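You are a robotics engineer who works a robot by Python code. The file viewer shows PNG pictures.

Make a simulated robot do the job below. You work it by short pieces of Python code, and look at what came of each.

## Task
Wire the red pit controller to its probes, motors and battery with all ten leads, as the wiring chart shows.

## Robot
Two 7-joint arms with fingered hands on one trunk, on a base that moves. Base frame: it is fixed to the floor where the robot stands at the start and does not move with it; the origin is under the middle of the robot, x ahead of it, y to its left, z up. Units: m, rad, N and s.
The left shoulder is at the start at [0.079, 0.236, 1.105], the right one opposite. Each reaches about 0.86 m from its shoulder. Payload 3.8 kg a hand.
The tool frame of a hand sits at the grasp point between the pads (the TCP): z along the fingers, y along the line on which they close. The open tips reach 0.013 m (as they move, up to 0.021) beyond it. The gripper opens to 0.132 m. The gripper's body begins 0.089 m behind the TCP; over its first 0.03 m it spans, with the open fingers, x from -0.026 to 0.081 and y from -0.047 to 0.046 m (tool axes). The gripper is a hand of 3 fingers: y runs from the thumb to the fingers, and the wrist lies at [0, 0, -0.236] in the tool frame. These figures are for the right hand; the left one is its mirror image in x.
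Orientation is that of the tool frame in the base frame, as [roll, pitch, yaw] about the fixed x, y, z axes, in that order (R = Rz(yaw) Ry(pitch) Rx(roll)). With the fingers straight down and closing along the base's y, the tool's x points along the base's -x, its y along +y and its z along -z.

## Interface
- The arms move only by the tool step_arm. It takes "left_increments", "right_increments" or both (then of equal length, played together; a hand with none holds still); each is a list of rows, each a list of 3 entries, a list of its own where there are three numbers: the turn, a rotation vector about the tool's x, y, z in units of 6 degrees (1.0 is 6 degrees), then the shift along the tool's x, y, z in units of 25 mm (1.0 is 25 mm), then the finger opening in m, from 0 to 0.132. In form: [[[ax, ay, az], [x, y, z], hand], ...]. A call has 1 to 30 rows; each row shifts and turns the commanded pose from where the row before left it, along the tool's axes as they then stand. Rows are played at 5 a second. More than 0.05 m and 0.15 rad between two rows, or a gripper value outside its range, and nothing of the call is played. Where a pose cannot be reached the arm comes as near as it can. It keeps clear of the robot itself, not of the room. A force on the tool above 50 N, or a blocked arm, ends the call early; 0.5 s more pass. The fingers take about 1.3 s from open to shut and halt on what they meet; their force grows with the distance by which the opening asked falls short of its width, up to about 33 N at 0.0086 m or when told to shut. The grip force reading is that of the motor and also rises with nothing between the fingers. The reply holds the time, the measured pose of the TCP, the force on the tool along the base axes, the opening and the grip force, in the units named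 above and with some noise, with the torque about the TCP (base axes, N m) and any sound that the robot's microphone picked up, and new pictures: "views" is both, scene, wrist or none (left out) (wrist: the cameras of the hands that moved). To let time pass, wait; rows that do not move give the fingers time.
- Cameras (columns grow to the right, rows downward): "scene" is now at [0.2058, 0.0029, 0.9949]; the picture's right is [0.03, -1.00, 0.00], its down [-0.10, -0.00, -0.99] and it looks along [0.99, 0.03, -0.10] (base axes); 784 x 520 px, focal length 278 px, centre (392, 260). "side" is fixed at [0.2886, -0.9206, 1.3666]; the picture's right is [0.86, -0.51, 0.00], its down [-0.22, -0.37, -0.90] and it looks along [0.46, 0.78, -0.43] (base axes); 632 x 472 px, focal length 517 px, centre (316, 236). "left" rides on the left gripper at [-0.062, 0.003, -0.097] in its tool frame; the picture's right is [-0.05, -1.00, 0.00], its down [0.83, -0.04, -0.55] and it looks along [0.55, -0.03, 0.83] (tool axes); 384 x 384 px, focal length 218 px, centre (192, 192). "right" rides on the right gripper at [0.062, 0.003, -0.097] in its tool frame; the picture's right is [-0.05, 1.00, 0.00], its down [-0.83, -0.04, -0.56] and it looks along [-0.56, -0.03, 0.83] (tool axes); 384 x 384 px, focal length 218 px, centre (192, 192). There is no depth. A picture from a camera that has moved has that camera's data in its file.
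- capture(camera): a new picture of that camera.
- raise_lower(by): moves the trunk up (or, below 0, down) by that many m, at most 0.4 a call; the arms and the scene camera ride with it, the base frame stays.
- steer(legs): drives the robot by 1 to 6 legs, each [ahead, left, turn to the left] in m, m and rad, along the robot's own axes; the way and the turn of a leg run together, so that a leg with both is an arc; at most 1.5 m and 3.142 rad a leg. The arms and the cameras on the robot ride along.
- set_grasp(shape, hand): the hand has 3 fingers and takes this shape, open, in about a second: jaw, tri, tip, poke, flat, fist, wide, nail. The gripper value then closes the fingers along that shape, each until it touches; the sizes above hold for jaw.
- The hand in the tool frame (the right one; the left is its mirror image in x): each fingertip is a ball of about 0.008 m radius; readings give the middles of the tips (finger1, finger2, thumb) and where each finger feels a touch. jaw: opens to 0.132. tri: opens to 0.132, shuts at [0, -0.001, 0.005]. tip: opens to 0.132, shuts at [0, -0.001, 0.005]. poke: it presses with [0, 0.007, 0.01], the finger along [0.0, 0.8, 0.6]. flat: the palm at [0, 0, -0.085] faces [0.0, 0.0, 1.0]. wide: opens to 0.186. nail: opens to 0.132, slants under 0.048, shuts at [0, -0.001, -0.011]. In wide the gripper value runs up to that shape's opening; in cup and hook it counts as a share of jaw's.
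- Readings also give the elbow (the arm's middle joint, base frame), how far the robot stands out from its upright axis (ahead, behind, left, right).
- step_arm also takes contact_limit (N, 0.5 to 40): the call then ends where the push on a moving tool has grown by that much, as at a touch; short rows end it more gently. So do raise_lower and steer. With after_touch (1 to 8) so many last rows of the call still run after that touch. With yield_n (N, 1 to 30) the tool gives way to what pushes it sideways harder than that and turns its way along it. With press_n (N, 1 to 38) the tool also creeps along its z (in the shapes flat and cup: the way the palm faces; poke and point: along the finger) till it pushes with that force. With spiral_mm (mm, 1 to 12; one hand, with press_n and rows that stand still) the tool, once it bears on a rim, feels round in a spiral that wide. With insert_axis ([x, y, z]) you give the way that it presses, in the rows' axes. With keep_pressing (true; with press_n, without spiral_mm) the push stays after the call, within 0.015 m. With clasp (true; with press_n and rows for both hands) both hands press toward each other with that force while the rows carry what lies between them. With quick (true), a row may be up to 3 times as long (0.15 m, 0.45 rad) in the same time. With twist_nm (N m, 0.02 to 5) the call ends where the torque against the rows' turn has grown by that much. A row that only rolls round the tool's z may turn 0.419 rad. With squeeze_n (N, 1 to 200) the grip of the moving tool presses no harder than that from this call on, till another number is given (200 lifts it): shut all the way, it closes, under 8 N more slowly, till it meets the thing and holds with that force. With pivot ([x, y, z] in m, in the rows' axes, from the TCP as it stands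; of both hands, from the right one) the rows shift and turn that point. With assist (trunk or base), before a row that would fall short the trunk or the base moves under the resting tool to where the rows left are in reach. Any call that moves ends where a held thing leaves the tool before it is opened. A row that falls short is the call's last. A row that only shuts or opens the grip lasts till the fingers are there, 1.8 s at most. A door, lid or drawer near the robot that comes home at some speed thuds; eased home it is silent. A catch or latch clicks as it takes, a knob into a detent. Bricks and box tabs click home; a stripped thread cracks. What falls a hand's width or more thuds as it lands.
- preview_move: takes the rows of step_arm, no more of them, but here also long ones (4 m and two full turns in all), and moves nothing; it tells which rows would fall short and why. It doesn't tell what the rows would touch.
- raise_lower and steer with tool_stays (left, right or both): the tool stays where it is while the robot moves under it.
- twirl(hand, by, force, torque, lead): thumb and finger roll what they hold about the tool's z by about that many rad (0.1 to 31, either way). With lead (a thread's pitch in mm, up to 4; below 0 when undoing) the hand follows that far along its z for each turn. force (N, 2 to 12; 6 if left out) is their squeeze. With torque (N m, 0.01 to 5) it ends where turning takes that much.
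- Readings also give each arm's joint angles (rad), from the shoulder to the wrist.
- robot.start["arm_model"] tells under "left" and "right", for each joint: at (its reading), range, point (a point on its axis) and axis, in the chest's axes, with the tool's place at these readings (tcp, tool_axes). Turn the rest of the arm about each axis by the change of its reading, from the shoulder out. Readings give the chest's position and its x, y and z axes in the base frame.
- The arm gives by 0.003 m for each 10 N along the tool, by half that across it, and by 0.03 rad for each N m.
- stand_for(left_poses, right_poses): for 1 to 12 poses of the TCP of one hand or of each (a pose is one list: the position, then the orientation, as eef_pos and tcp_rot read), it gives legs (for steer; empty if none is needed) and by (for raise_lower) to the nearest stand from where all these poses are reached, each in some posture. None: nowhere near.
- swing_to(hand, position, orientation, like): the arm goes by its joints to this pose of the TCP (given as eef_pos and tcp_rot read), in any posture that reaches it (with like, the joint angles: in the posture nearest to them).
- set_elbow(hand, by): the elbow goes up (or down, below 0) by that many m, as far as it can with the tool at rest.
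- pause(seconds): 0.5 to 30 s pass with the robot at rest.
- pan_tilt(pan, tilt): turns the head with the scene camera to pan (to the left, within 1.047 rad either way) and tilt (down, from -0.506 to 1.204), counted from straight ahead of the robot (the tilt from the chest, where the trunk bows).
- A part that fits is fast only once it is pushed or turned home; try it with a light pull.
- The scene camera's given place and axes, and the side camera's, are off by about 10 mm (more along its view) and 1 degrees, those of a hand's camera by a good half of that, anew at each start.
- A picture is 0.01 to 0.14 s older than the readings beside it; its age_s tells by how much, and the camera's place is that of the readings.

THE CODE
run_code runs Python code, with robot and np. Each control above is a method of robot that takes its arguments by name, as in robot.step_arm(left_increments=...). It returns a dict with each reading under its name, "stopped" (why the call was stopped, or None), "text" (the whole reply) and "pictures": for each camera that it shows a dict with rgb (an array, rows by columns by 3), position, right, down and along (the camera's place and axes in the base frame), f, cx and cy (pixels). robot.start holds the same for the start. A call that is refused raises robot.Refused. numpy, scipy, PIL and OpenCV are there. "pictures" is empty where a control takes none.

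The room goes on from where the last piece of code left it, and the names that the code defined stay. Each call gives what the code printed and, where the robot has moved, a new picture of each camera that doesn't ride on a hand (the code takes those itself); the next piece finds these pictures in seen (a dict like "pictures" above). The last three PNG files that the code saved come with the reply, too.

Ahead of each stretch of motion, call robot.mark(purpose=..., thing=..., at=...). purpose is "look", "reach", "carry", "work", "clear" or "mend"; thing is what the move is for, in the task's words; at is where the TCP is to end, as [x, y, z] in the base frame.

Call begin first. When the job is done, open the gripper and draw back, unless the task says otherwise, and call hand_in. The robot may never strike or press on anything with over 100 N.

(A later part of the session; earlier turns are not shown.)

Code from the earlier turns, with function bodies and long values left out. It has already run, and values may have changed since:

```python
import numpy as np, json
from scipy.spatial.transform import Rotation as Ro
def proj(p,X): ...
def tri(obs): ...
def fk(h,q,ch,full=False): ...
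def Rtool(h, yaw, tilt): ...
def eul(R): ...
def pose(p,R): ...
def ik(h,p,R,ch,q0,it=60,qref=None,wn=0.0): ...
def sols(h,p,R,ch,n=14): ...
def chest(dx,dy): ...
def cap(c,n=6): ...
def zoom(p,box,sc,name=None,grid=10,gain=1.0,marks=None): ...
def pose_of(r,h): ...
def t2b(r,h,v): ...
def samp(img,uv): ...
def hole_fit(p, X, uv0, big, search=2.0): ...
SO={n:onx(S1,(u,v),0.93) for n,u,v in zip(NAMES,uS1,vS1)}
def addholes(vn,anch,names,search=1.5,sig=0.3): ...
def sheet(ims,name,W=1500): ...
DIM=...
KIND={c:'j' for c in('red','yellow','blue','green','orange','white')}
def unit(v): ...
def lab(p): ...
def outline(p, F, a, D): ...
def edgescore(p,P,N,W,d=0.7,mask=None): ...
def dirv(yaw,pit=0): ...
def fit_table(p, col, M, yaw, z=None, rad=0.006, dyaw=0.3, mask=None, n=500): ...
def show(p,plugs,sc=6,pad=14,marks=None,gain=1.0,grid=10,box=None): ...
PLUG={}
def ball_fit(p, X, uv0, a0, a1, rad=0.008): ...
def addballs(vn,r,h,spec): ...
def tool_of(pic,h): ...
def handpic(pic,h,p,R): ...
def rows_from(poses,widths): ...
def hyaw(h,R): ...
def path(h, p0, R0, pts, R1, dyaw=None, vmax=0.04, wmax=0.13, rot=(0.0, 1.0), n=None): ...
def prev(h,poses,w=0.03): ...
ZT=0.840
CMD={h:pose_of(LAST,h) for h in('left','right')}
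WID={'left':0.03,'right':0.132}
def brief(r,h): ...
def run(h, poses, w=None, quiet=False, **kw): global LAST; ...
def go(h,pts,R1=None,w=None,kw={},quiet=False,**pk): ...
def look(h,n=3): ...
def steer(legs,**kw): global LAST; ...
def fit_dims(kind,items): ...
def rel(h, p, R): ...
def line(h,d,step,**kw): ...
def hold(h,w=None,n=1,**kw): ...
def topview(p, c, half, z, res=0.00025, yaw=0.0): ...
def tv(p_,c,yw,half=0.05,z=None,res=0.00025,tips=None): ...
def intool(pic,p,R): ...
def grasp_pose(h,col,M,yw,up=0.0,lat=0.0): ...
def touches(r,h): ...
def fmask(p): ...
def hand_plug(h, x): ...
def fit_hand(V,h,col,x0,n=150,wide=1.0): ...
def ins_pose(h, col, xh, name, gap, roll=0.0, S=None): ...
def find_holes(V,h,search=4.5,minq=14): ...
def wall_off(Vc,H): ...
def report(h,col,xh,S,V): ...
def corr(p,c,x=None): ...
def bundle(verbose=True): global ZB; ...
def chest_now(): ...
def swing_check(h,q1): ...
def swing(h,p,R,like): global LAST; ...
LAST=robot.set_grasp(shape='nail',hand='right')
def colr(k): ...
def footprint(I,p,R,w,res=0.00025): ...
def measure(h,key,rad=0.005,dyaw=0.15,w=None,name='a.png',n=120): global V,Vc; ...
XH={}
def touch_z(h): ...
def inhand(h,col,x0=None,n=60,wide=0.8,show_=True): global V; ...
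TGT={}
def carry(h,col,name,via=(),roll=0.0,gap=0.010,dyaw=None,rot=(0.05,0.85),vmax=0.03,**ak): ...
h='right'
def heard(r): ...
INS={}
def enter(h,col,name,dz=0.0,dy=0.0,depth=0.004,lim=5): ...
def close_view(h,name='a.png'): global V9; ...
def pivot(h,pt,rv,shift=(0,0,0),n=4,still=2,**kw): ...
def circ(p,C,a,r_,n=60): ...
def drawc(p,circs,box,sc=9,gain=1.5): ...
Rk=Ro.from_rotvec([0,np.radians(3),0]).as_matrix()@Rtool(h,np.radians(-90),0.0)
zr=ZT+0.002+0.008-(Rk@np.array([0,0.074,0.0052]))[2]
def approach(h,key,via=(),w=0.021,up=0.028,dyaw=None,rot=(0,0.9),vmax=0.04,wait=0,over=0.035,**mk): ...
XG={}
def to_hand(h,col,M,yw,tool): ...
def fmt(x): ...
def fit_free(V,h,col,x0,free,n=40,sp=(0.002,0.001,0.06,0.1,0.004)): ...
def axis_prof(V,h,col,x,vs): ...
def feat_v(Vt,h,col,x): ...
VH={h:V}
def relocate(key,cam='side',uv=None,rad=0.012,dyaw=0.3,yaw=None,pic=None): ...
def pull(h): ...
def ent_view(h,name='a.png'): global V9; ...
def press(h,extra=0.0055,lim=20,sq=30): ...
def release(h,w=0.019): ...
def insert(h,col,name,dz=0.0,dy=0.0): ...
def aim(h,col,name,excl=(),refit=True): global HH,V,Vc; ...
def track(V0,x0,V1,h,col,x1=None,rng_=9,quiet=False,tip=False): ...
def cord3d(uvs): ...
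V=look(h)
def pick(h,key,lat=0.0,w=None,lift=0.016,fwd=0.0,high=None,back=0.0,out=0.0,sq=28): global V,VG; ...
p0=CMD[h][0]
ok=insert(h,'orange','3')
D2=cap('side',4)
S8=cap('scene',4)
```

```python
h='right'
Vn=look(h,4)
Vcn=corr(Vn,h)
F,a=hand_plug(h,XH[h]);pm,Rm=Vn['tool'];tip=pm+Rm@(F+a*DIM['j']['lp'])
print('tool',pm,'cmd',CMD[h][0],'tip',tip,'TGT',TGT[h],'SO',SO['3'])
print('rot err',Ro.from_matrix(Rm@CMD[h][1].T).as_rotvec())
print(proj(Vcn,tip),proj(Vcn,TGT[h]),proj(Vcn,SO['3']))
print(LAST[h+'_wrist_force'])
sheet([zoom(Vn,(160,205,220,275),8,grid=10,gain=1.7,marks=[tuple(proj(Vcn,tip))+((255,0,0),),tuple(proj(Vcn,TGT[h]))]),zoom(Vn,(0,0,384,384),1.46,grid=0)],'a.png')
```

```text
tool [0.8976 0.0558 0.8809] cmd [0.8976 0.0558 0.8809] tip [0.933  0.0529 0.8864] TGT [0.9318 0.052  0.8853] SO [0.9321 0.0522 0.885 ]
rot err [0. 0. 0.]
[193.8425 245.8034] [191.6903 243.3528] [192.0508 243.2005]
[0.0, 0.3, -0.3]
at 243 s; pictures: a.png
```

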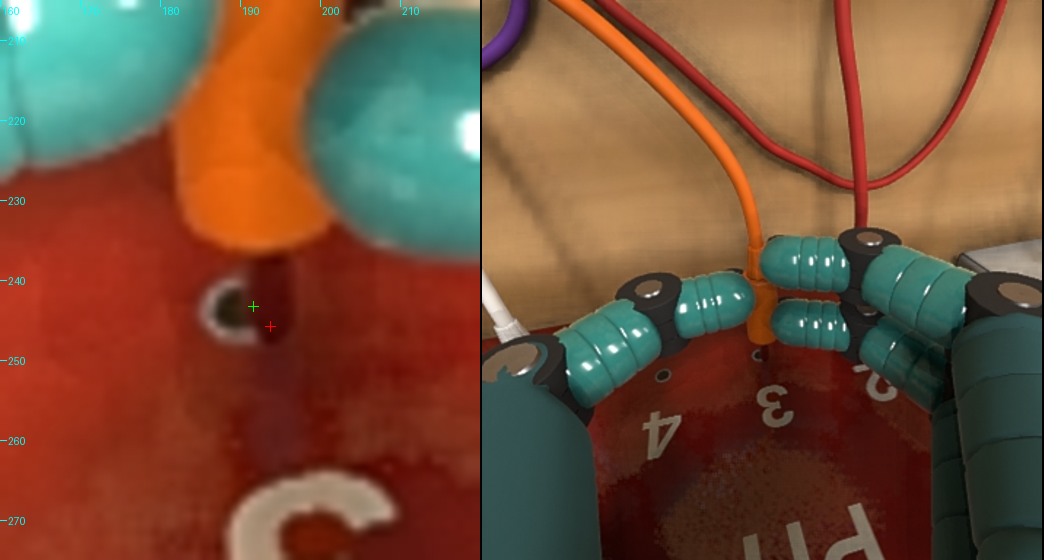

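```python
h='right'
p0,R0=CMD[h];d=-0.0027*R0[:,1];d[0]=0;print(d)
robot.mark(purpose="mend",thing="orange lead's plug, into socket 3",at=[float(v) for v in p0+d+[0.012,0,0]])
run(h,[(p0,R0),(p0+[-0.002,0,0],R0),(p0+[-0.002,0,0]+d,R0),(p0+[-0.0015,0,0]+d,R0),(p0+[-0.0015,0,0]+d,R0)],0.0)
Vn=look(h,3)
Vcn=corr(Vn,h)
F,a=hand_plug(h,XH[h]);pm,Rm=Vn['tool'];tip=pm+Rm@(F+a*DIM['j']['lp'])
print(tip)
sheet([zoom(Vn,(160,205,220,275),8,grid=10,gain=1.7,marks=[tuple(proj(Vcn,tip))+((255,0,0),),tuple(proj(Vcn,TGT[h]))]),zoom(Vn,(0,0,384,384),1.46,grid=0)],'a.png')
```

```text
[ 0.     -0.0026 -0.0006]
t 243.4 right p [0.8963, 0.0548, 0.8807] rot [2.931, 0.037, 3.133] F [0.0, -0.4, -0.7] w 0.0017 g 21.6 q [1.883, 0.531, -1.15, 1.08, 1.555, -1.463, -0.628] elb [0.6923, -0.216, 1.0893] stop None
   right_touch: [[0.0088, 0.0017, -0.0063], [-0.0126, 0.0039, -0.0058], [-0.0022, -0.0067, -0.0068]]
   off aim mm [0.2 1.6 0.4] mrad [-1.  0. -3.]
[0.9317 0.0518 0.8862]
at 243 s; pictures: scene, side, a.png
```

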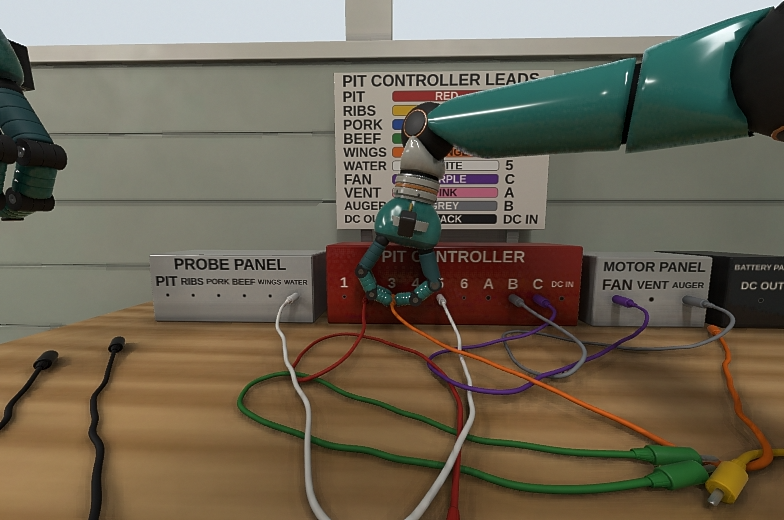

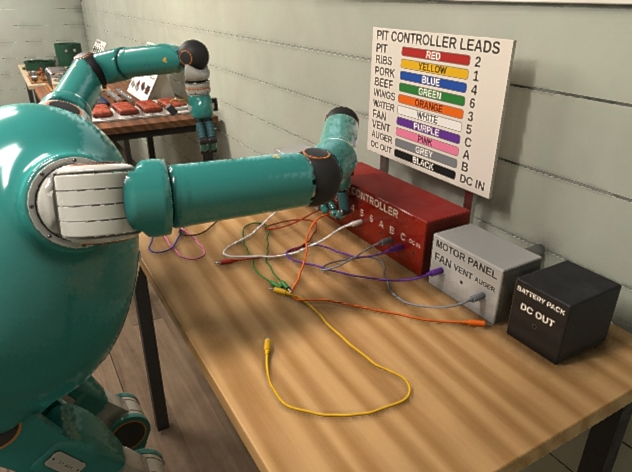

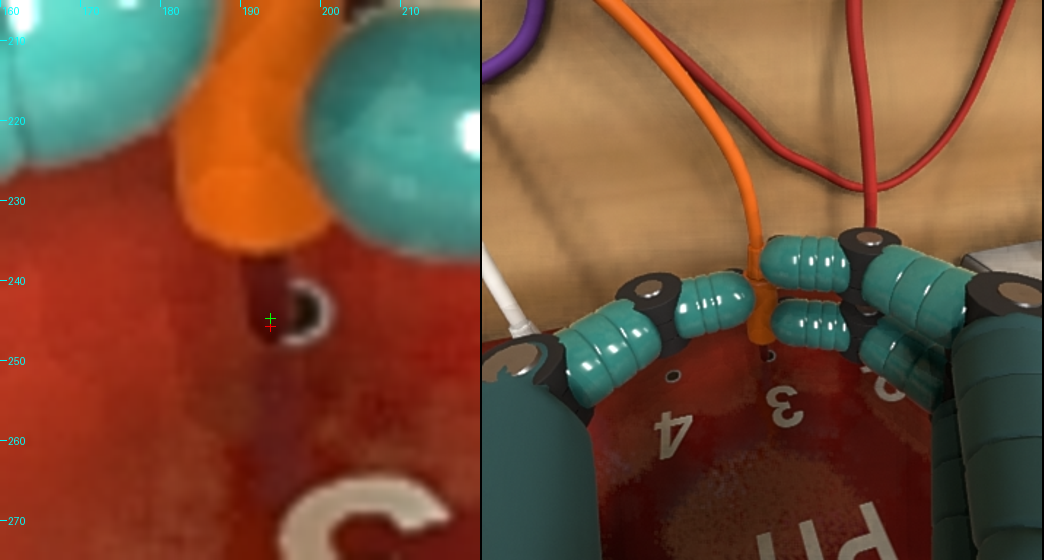

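```python
LAST=robot.pause(seconds=0.5);brief(LAST,h);print(CMD[h][0])
Vn=look(h,3)
Vcn=corr(Vn,h)
F,a=hand_plug(h,XH[h]);pm,Rm=Vn['tool'];tip=pm+Rm@(F+a*DIM['j']['lp'])
print(tip)
sheet([zoom(Vn,(160,205,220,275),8,grid=10,gain=1.7,marks=[tuple(proj(Vcn,tip))+((255,0,0),),tuple(proj(Vcn,TGT[h]))]),zoom(Vn,(0,0,384,384),1.46,grid=0)],'a.png')
```

```text
t 243.9 right p [0.8963, 0.0549, 0.8808] rot [2.931, 0.037, 3.133] F [0.11, 0.18, -0.03] w 0.0017 g 22.1 q [1.885, 0.529, -1.15, 1.08, 1.555, -1.463, -0.628] elb [0.6923, -0.216, 1.0893] stop None
   right_touch: [[0.0082, 0.0018, -0.0064], [-0.012, 0.0038, -0.0058], [-0.0024, -0.0057, -0.0082]]
[0.8961 0.0532 0.8803]
[0.9317 0.0519 0.8863]
at 244 s; pictures: scene, side, a.png
```

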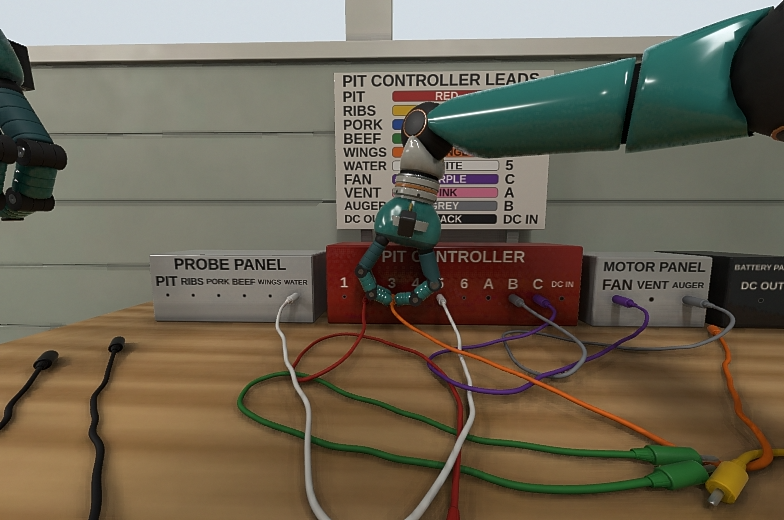

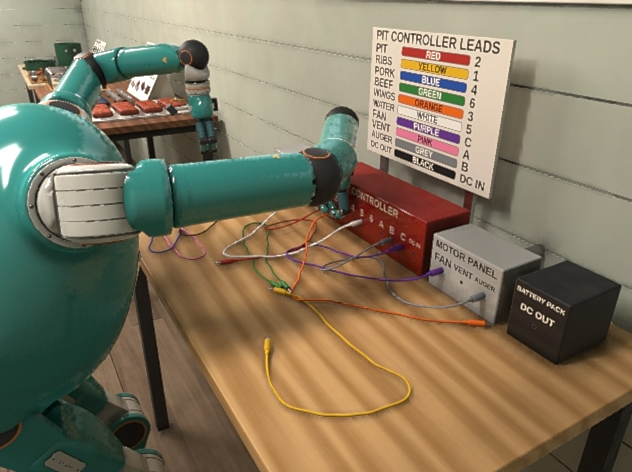

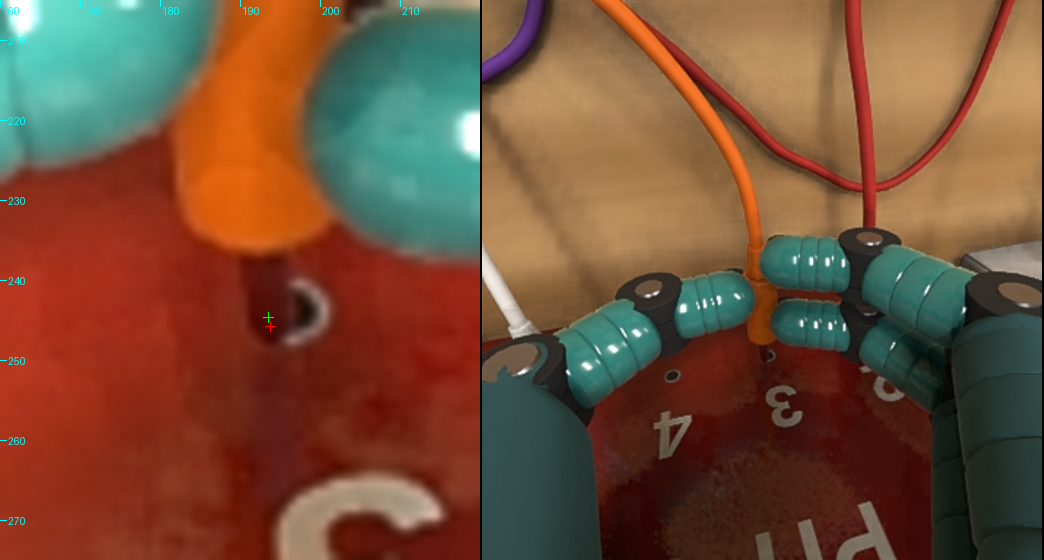

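```python
def tipview(h,name='a.png',extra=()):
    global Vn
    Vn=look(h,3);Vcn=corr(Vn,h);col=INS[h]['col']
    F,a=hand_plug(h,XH[h]);pm,Rm=Vn['tool'];tip=pm+Rm@(F+a*DIM[KIND[col]]['lp']);u=proj(Vcn,tip);print('tip',tip,'px',u.round(1),'target px',proj(Vcn,TGT[h]).round(1))
    c=int(u[0]),int(u[1])
    sheet([zoom(Vn,(c[0]-25,c[1]-30,c[0]+25,c[1]+25),8,grid=5,gain=1.7,marks=[tuple(u)+((255,255,0),)]),zoom(Vn,(0,0,384,384),440/384,grid=0)]+list(extra),name)
p0,R0=CMD[h];d=0.0018*R0[:,1]+0.0022*R0[:,2];d[0]=-0.0008;print(d)
run(h,[(p0,R0),(p0+d,R0),(p0+d,R0),(p0+d,R0)],0.0)
tipview(h)
```

```text
[-0.0008  0.0022 -0.0018]
t 244.6 right p [0.8958, 0.0552, 0.8796] rot [2.931, 0.037, 3.133] F [0.53, -0.19, 0.15] w 0.0017 g 22.3 q [1.885, 0.524, -1.152, 1.075, 1.553, -1.461, -0.628] elb [0.6893, -0.2156, 1.0918] stop None
   right_touch: [[0.0093, 0.0025, -0.006], [-0.012, 0.0043, -0.0055], [-0.0023, -0.0063, -0.0064]]
   off aim mm [ 0.5 -0.2  1. ] mrad [-1.  0. -3.]
tip [0.9312 0.0522 0.8851] px [193.8 245.8] target px [193.6 247. ]
at 245 s; pictures: scene, side, a.png
```

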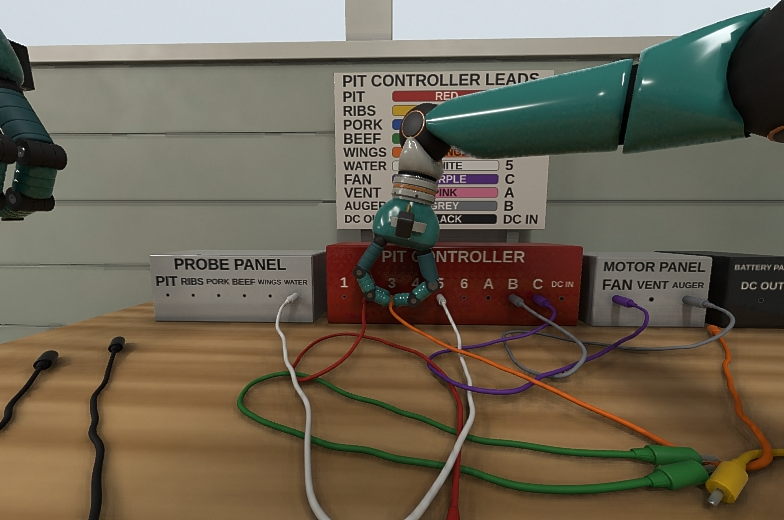

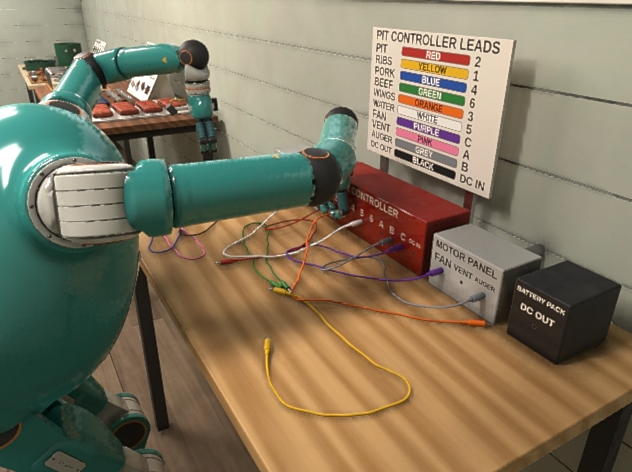

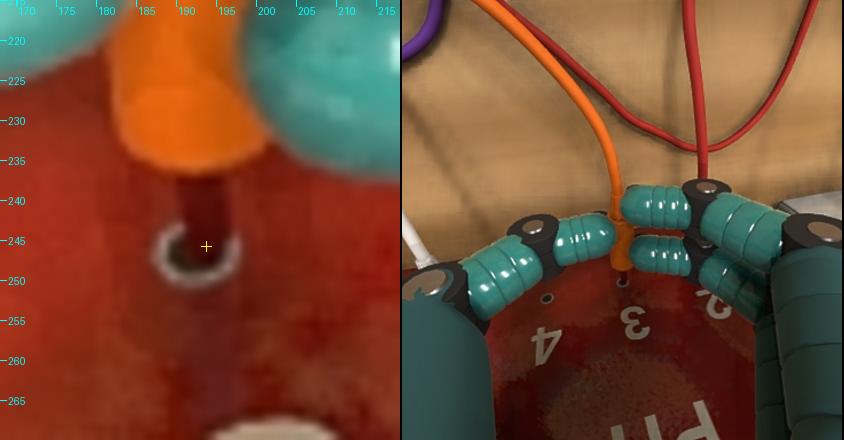

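```python
p0,R0=CMD[h];d=-0.0005*R0[:,1];d[0]=0
robot.mark(purpose="work",thing="orange lead's plug, into socket 3",at=[float(v) for v in p0+d+[0.0145,0,0]])
V=Vn
run(h,[(p0,R0)]+[(p0+d+[x,0,0],R0) for x in (0.001,0.0022,0.0034,0.0046,0.0056)],0.0,contact_limit=5,quiet=True)
dep=LAST[h+'_eef_pos'][0]-INS[h]['wall'];print(dep,LAST[h+'_wrist_force'],LAST['stopped'])
x=ent_view(h)
if dep>0.003 and abs(x[3]-XH[h][3])<0.04:
    ok=press(h);ent_view(h)
    if ok: print(pull(h))
```

```text
0.0026591981112896734 [-2.1, 0.2, -1.9] None
edges moved px [ 0.1 -0.3] match [0.96 0.99] -> s 21.8 y -1.6 yaw -0.2 pitch -2.9 z0 -6.1
at 246 s; pictures: scene, side, a.png
```

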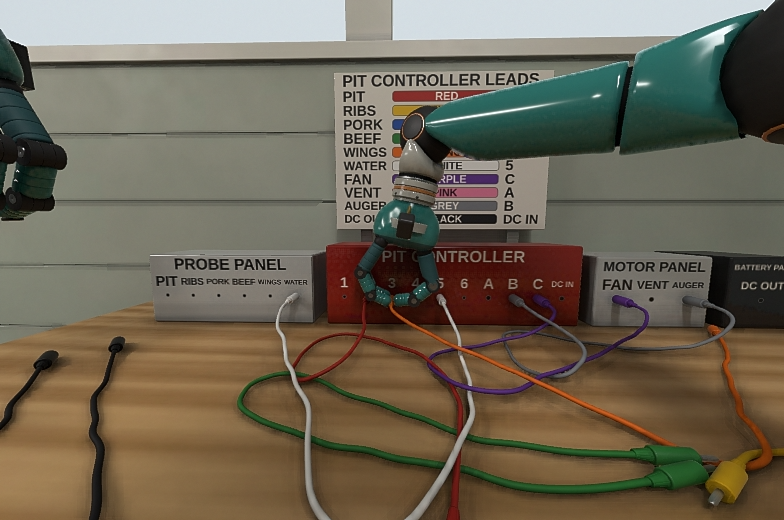

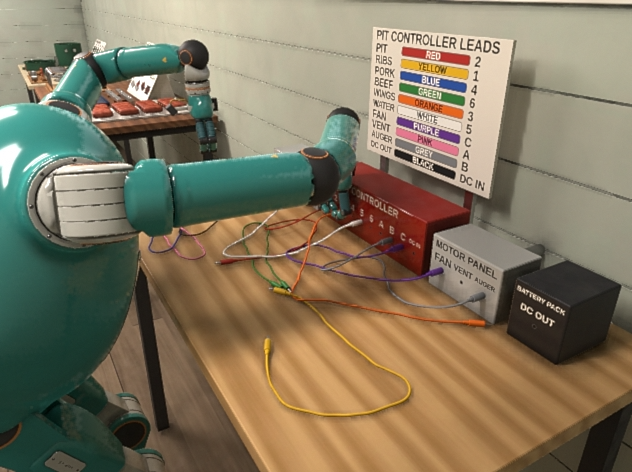

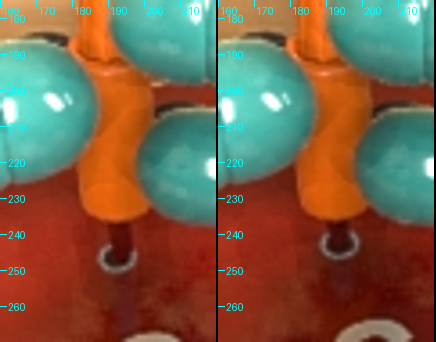

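```python
ok=press(h);ent_view(h)
if ok: print(pull(h))
```

```text
press: to home -2.1 F [-15.42, -1.27, 0.07]  ['heard: snap'] [[0.0091, 0.0012, -0.0062], [-0.0119, 0.0039, -0.0063], [-0.0018, -0.0057, -0.0062]]
edges moved px [-0.7 -1. ] match [0.91 0.98] -> s 21.8 y -1.6 yaw -0.6 pitch -2.7 z0 -5.5
pull [4.02, 1.17, 0.73] [] [0.9123, 0.0546, 0.8791]
4.02
at 250 s; pictures: scene, side, a.png
```

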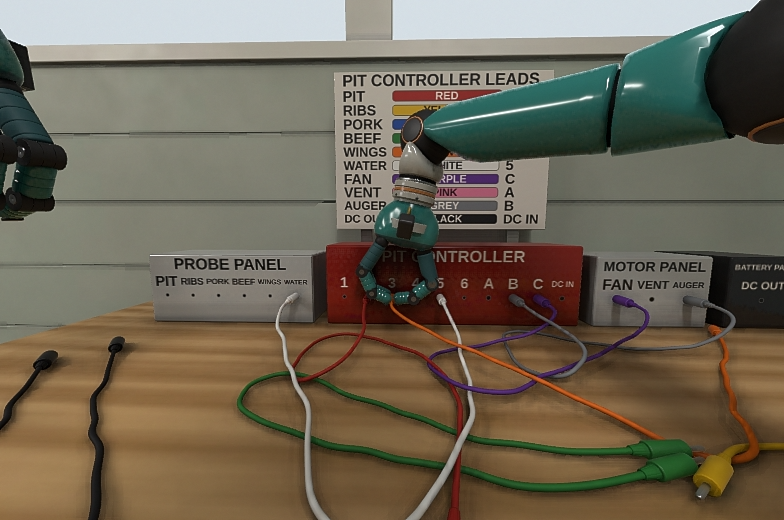

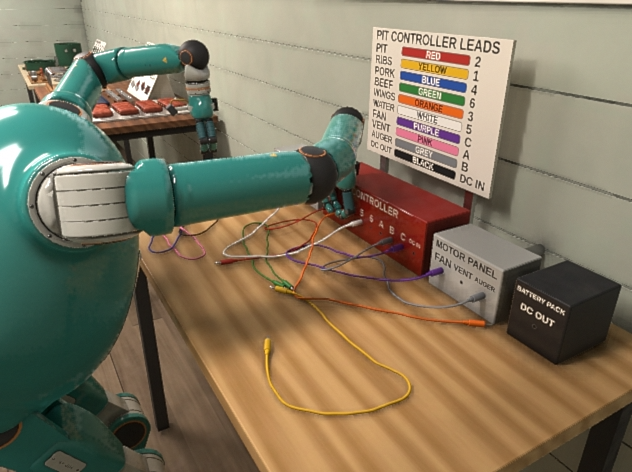

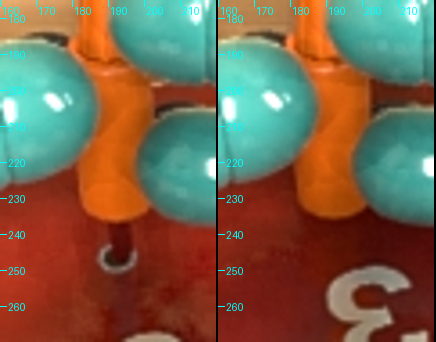

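```python
Ps=cap('side',8);Pc=cap('scene',8);Psc=corr(Ps,'side');Pcc=corr(Pc,'scene')
sheet([zoom(Ps,(250,260,330,320),8,grid=10,gain=1.2),zoom(Pc,(600,400,784,520),4,grid=20,gain=1.3),zoom(Ps,(430,280,520,345),7,grid=10,gain=1.2),zoom(Pc,(660,270,784,380),4,grid=20,gain=1.3)],'a.png')
T1=topview(Psc,np.array([0.72,-0.2,0]),0.36,ZT+0.003,0.001);T2=topview(Pcc,np.array([0.72,-0.0,0]),0.36,ZT+0.003,0.001)
sheet([T1,T2],'b.png')
```

```text
at 250 s; pictures: a.png, b.png
```

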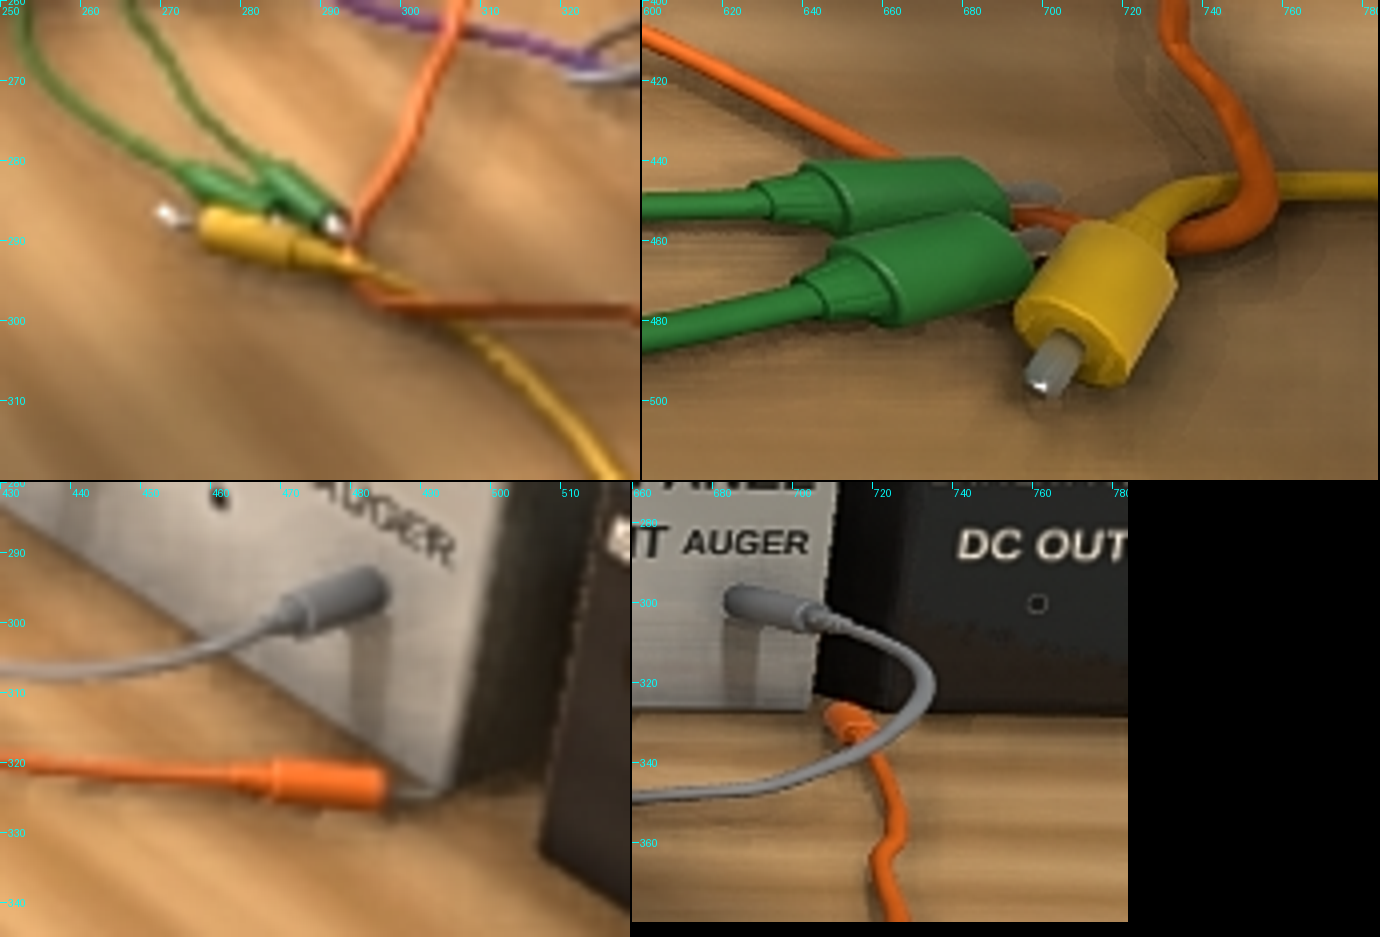

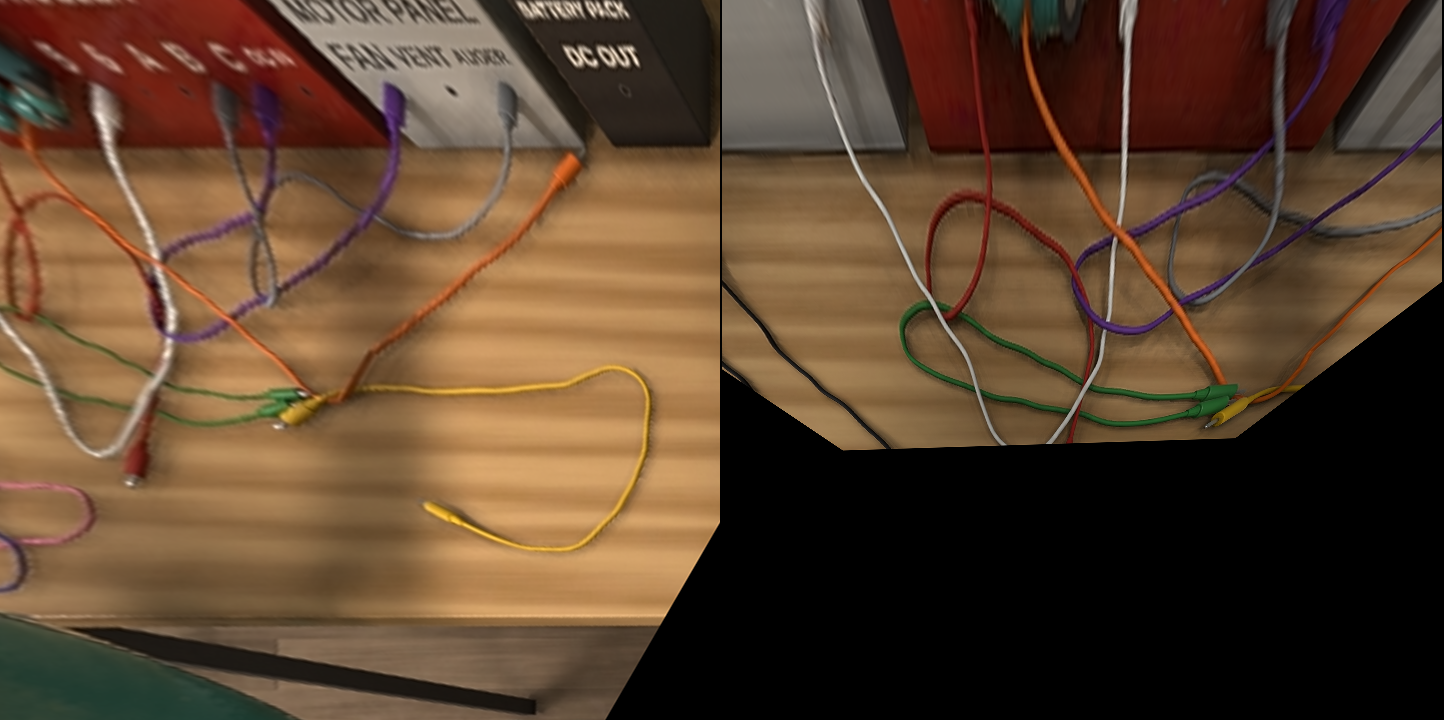

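```python
print(zr,eul(Rk))
h='right'
via=release(h)
Rk0=Rtool(h,np.radians(-90),0.0)
p0,R0=CMD[h];pT=np.array([0.726,-0.25,0.872])
ps=path(h,p0,R0,via+[[0.82,-0.08,0.965],pT+[0.005,0.02,0.05],pT],Rk0,rot=(0.12,0.85),vmax=0.035);ps.append(ps[-1])
print(len(ps),prev(h,ps[:31],0.1)[:200])
robot.mark(purpose="reach",thing="orange and yellow leads, to comb their plugs clear",at=[0.726,-0.25,0.854])
run(h,ps,[0.019 if i<4 else 0.132 for i in range(len(ps)-1)])
print(LAST.get('right_fingertips'), [k for k in LAST if k.startswith('right')])
V=look(h);Vc=corr(V,h)
sheet([zoom(V,(0,0,384,384),1.5,grid=0),topview(Vc,np.array([0.72,-0.33,0]),0.2,ZT+0.002,0.0007)],'a.png')
```

```text
0.8590657343427016 [-3.0892  0.      1.5708]
released 0.0195 [-0.7, -0.4, -0.7] None []
20 every row is in reach
right fingertips at the last pose, as now bent (base frame): [[0.744, -0.238, 0.884], [0.744, -0.262, 0.885], [0.707, -0.249, 0.886]]
t 255.2 right p [0.727, -0.2486, 0.8731] rot [3.141, 0.001, 1.572] F [-1.6, 0.0, 0.2] w 0.1312 g 0.0 q [1.578, 1.48, -1.121, 2.077, 1.637, -1.487, 0.979] elb [0.5351, -0.4779, 1.1345] stop None
   off aim mm [1.  1.4 1.1] mrad [-1. -1.  1.]
[[0.0118, 0.0732, 0.0039], [-0.011, 0.074, 0.0058], [0.0006, -0.0758, 0.004]] ['right_eef_pos', 'right_tcp_rot', 'right_wrist_force', 'right_torque', 'right_width', 'right_gripper_force', 'right_shape', 'right_fingertips', 'right_joint angles', 'right_elbow', "right joints allow a turn about the tool's z of"]
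at 255 s; pictures: scene, side, a.png
```

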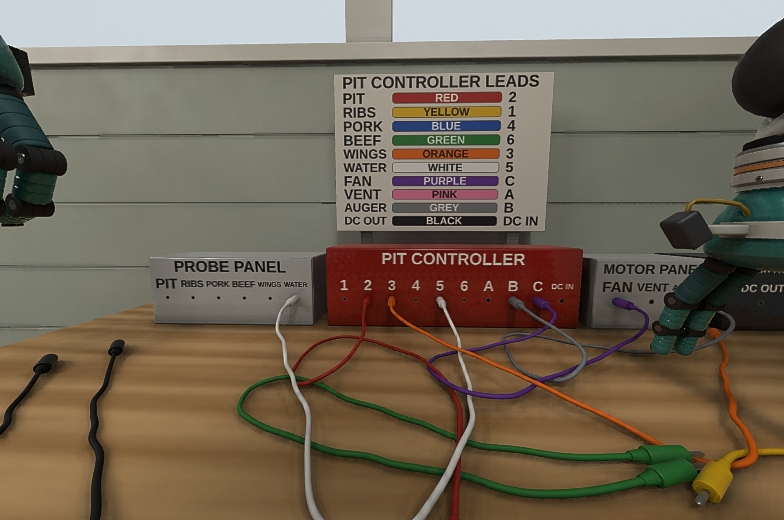

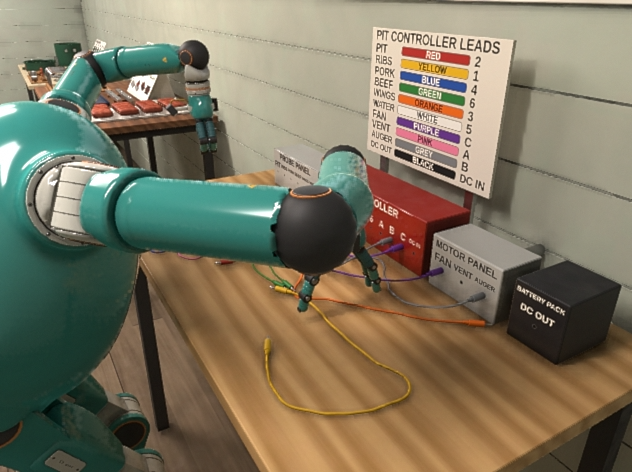

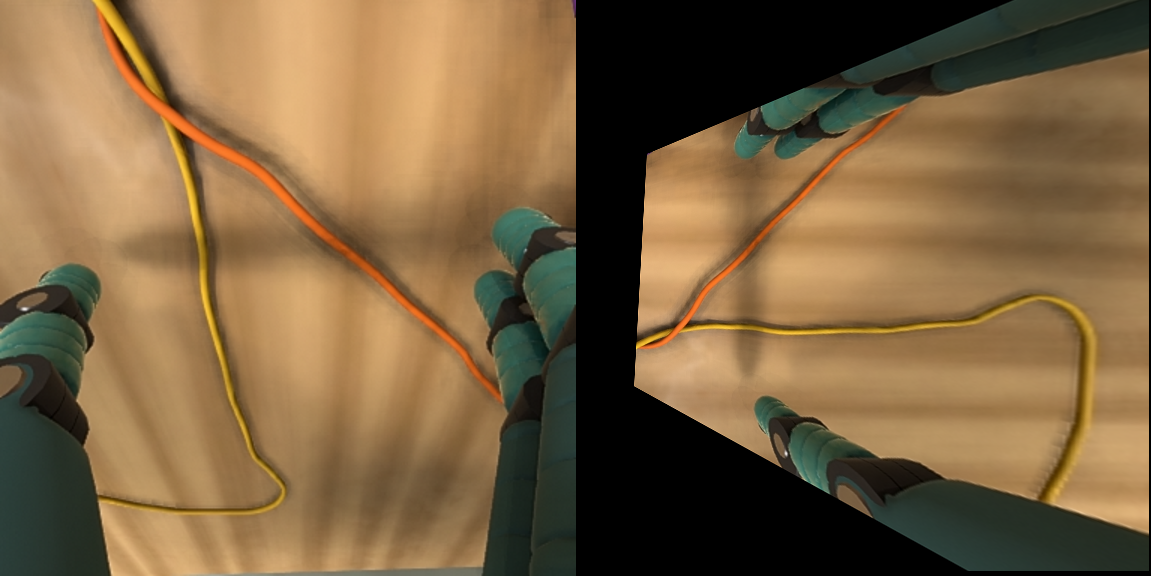

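```python
p0,R0=CMD[h]
run(h,[(p0,R0)]+[(p0+[0,0,-z],R0) for z in (0.005,0.01,0.014,0.0165,0.018,0.0195,0.021,0.0225)],contact_limit=2.5)
```

```text
t 257.6 right p [0.7258, -0.2484, 0.8522] rot [3.139, 0.001, 1.572] F [0.3, 0.8, 0.6] w 0.1306 g 0.0 q [1.536, 1.468, -1.136, 2.079, 1.592, -1.447, 0.981] elb [0.5368, -0.4775, 1.1256] stop stopped in row 8 (right hand): the force on the tool changed by as much as was asked; the commanded pose now lies on the row's line, as far along as the tool got
   right_touch: [-, -, [-0.0005, -0.0745, 0.0113]]
   stopped in row 8 (right hand): the force on the tool changed by as much as was asked; the commanded pose now lies on the row's line, as far along as the tool got
   off aim mm [-0.2  1.6  2.7] mrad [-1. -3.  1.]
at 258 s; pictures: scene, side
```

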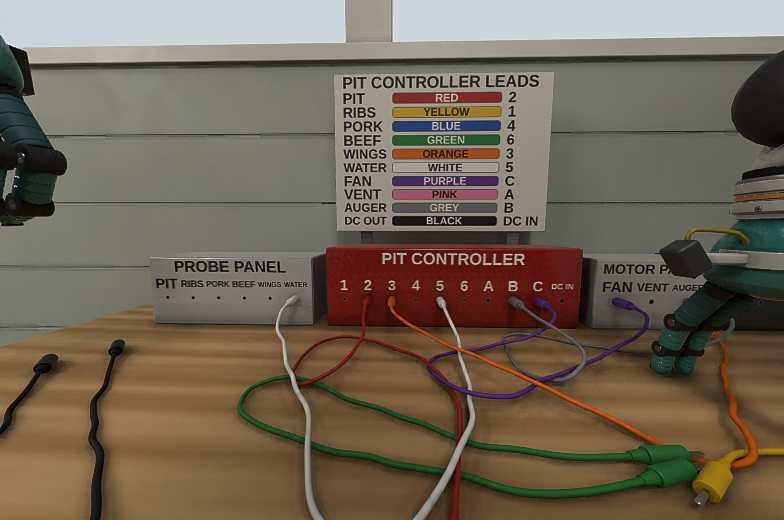

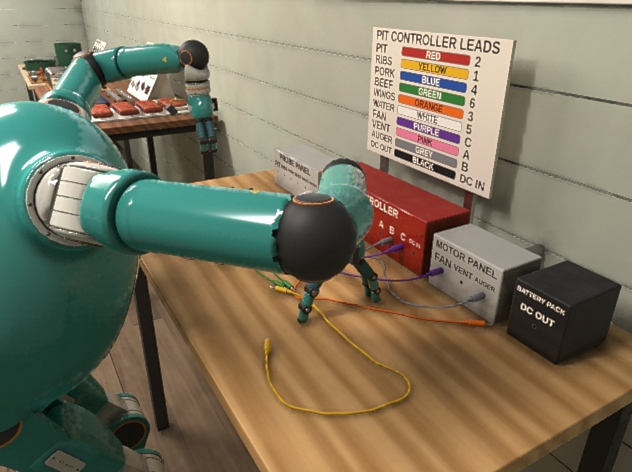

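```python
robot.mark(purpose="work",thing="orange and yellow leads, to comb their plugs clear",at=[0.722,-0.56,0.853])
p0,R0=CMD[h]
go(h,[p0+[0,-0.01,0.0006],np.array([0.724,-0.455,p0[2]+0.0006])],vmax=0.016)
V=look(h);Vc=corr(V,h);Ps=cap('side',3)
sheet([zoom(V,(0,0,384,384),1.3,grid=0),topview(corr(Ps,'side'),np.array([0.72,-0.33,0]),0.25,ZT+0.002,0.001)],'a.png')
```

```text
t 260.9 right p [0.7235, -0.4547, 0.8537] rot [3.139, -0.002, 1.576] F [0.3, 0.2, 1.3] w 0.1309 g 0.0 q [1.316, 1.819, -1.121, 1.77, 1.768, -1.283, 0.3] elb [0.437, -0.5136, 1.1686] stop None
   off aim mm [-0.5  0.3  0.9] mrad [3. 0. 4.]
at 261 s; pictures: scene, side, a.png
```

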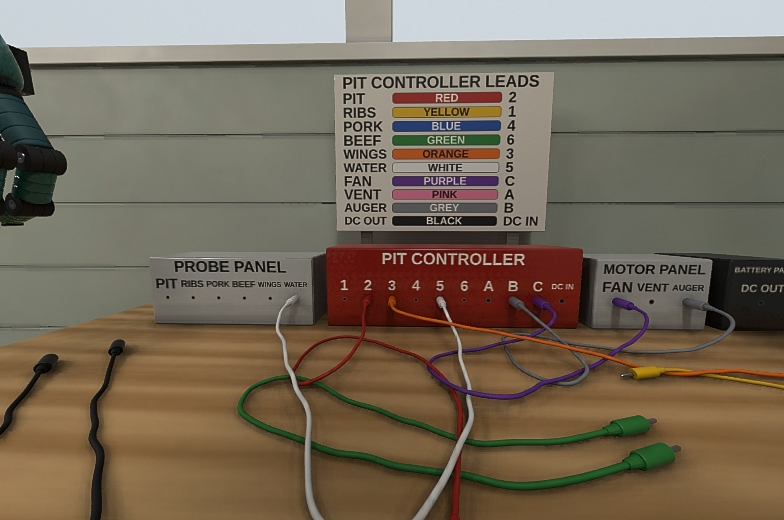

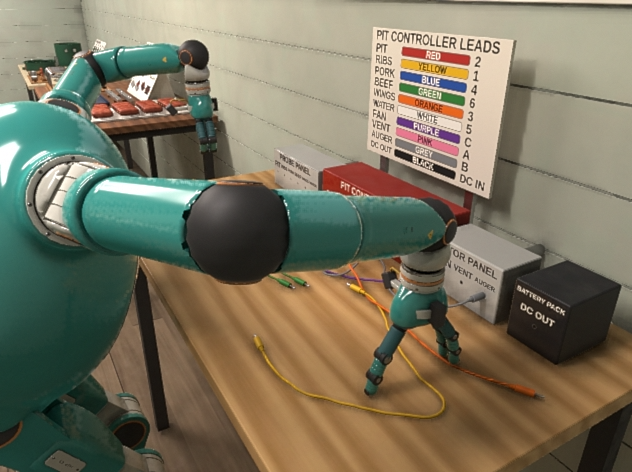

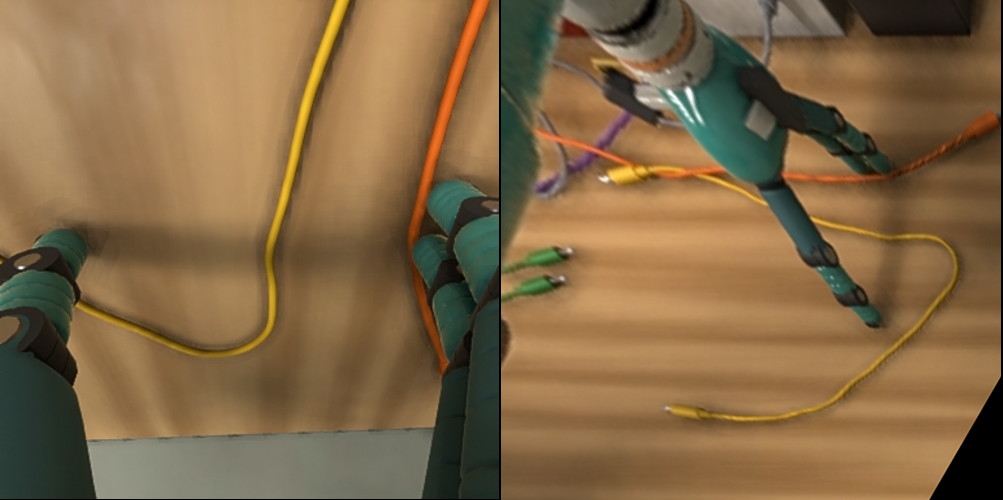

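```python
Ps=cap('side',6)
sheet([zoom(Ps,(490,365,560,415),8,grid=10,gain=1.2),relocate('orange2','side',uv=(522,391),yaw=-62,pic=Ps),zoom(Ps,(335,270,405,325),8,grid=10,gain=1.2)],'a.png')
```

```text
orange2 [ 0.8431 -0.5665  0.8454] -61 552 moved [  88. -158.   -0.]
at 261 s; pictures: a.png
```

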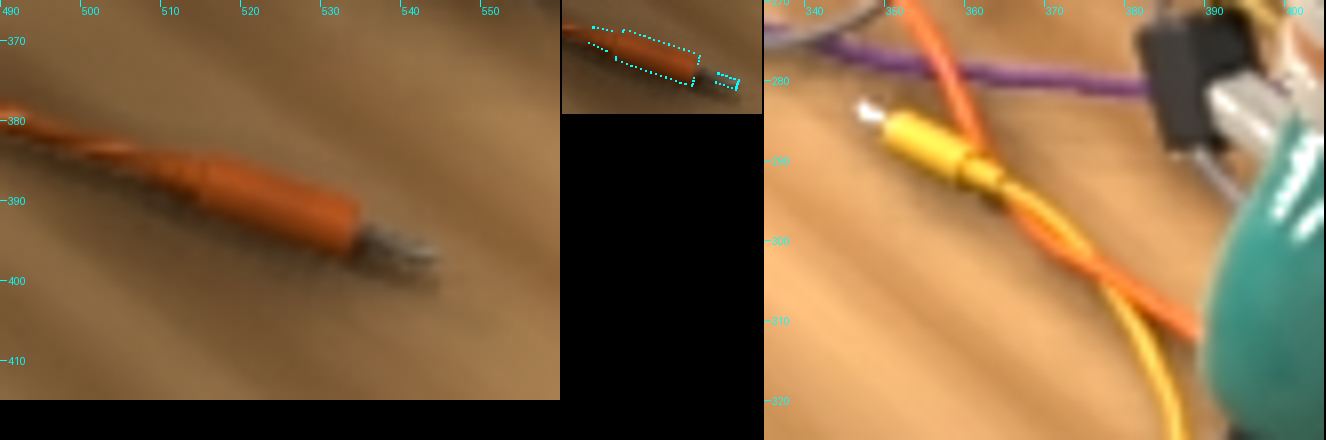

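```python
p0,R0=CMD[h]
ok=approach(h,'orange2',via=[p0+[0.002,-0.005,0.035]],w=0.019,wait=2,over=0.025,vmax=0.022,rot=(0.2,0.9),rad=0.012,dyaw=0.25,n=300)
print(ok)
```

```text
t 264.2 right p [0.8389, -0.5589, 0.8661] rot [-3.136, 0.05, 2.073] F [-0.9, 0.4, 0.2] w 0.0204 g 0.0 q [1.501, 1.431, -1.11, 0.923, 1.628, -1.491, -0.646] elb [0.5434, -0.4754, 1.1121] stop None
   off aim mm [ 0.   0.  -0.9] mrad [-1.  6. -6.]
orange2 [ 0.8299 -0.5593  0.8454] yaw -87.8 score 702 moved mm [-13.1   7.3   0. ]
True
at 264 s; pictures: scene, side, a.png
```

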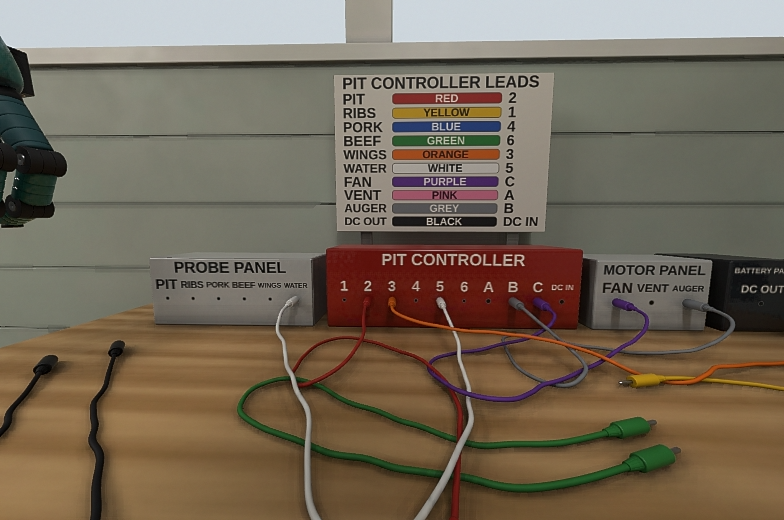

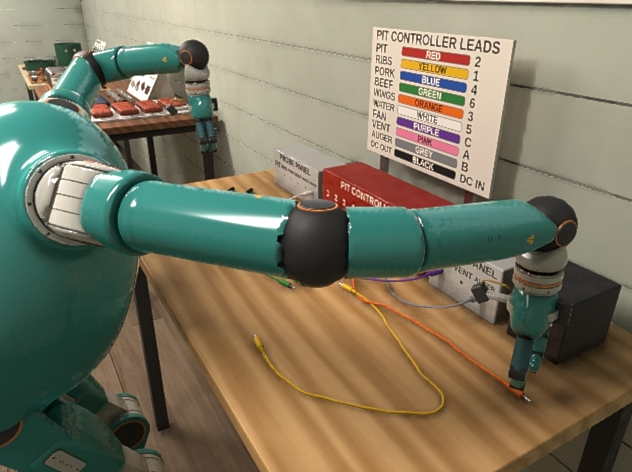

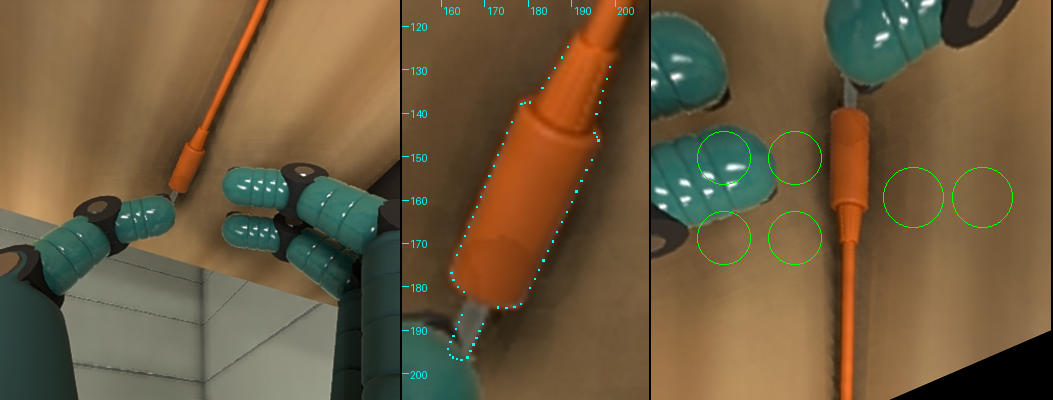

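```python
ok=pick(h,'orange2',high=0.003,sq=22);print(ok)
```

```text
down [0.8285, -0.5521, 0.8408] [-0.4, 0.2, -0.7] still off [1.2 1.3 0. ] score 686
touch [0.8297, -0.55, 0.8368] [1.3, -0.5, 3.4] 1.34
shut [0.8288, -0.5502, 0.8385] [-0.03, 0.0, 0.25] 0.0044 4.7 [[0.0113, 0.0036, -0.0083], [-0.0112, 0.0032, -0.0085], [-0.0003, -0.0058, -0.0089]]
on table: s 21.8 y -1.5 yaw -3.0 pitch -3.1 z0 -6.9 379
lifted 0.0026 17.7 [[0.0088, 0.0018, -0.006], [-0.0105, 0.0028, -0.0062], [-0.0019, -0.0058, -0.0061]] None
edges moved px [-1.4 -0.6] match [0.62 0.98] -> s 21.8 y -1.5 yaw -2.5 pitch -3.0 z0 -6.4
True
at 271 s; pictures: scene, side, b.png
```

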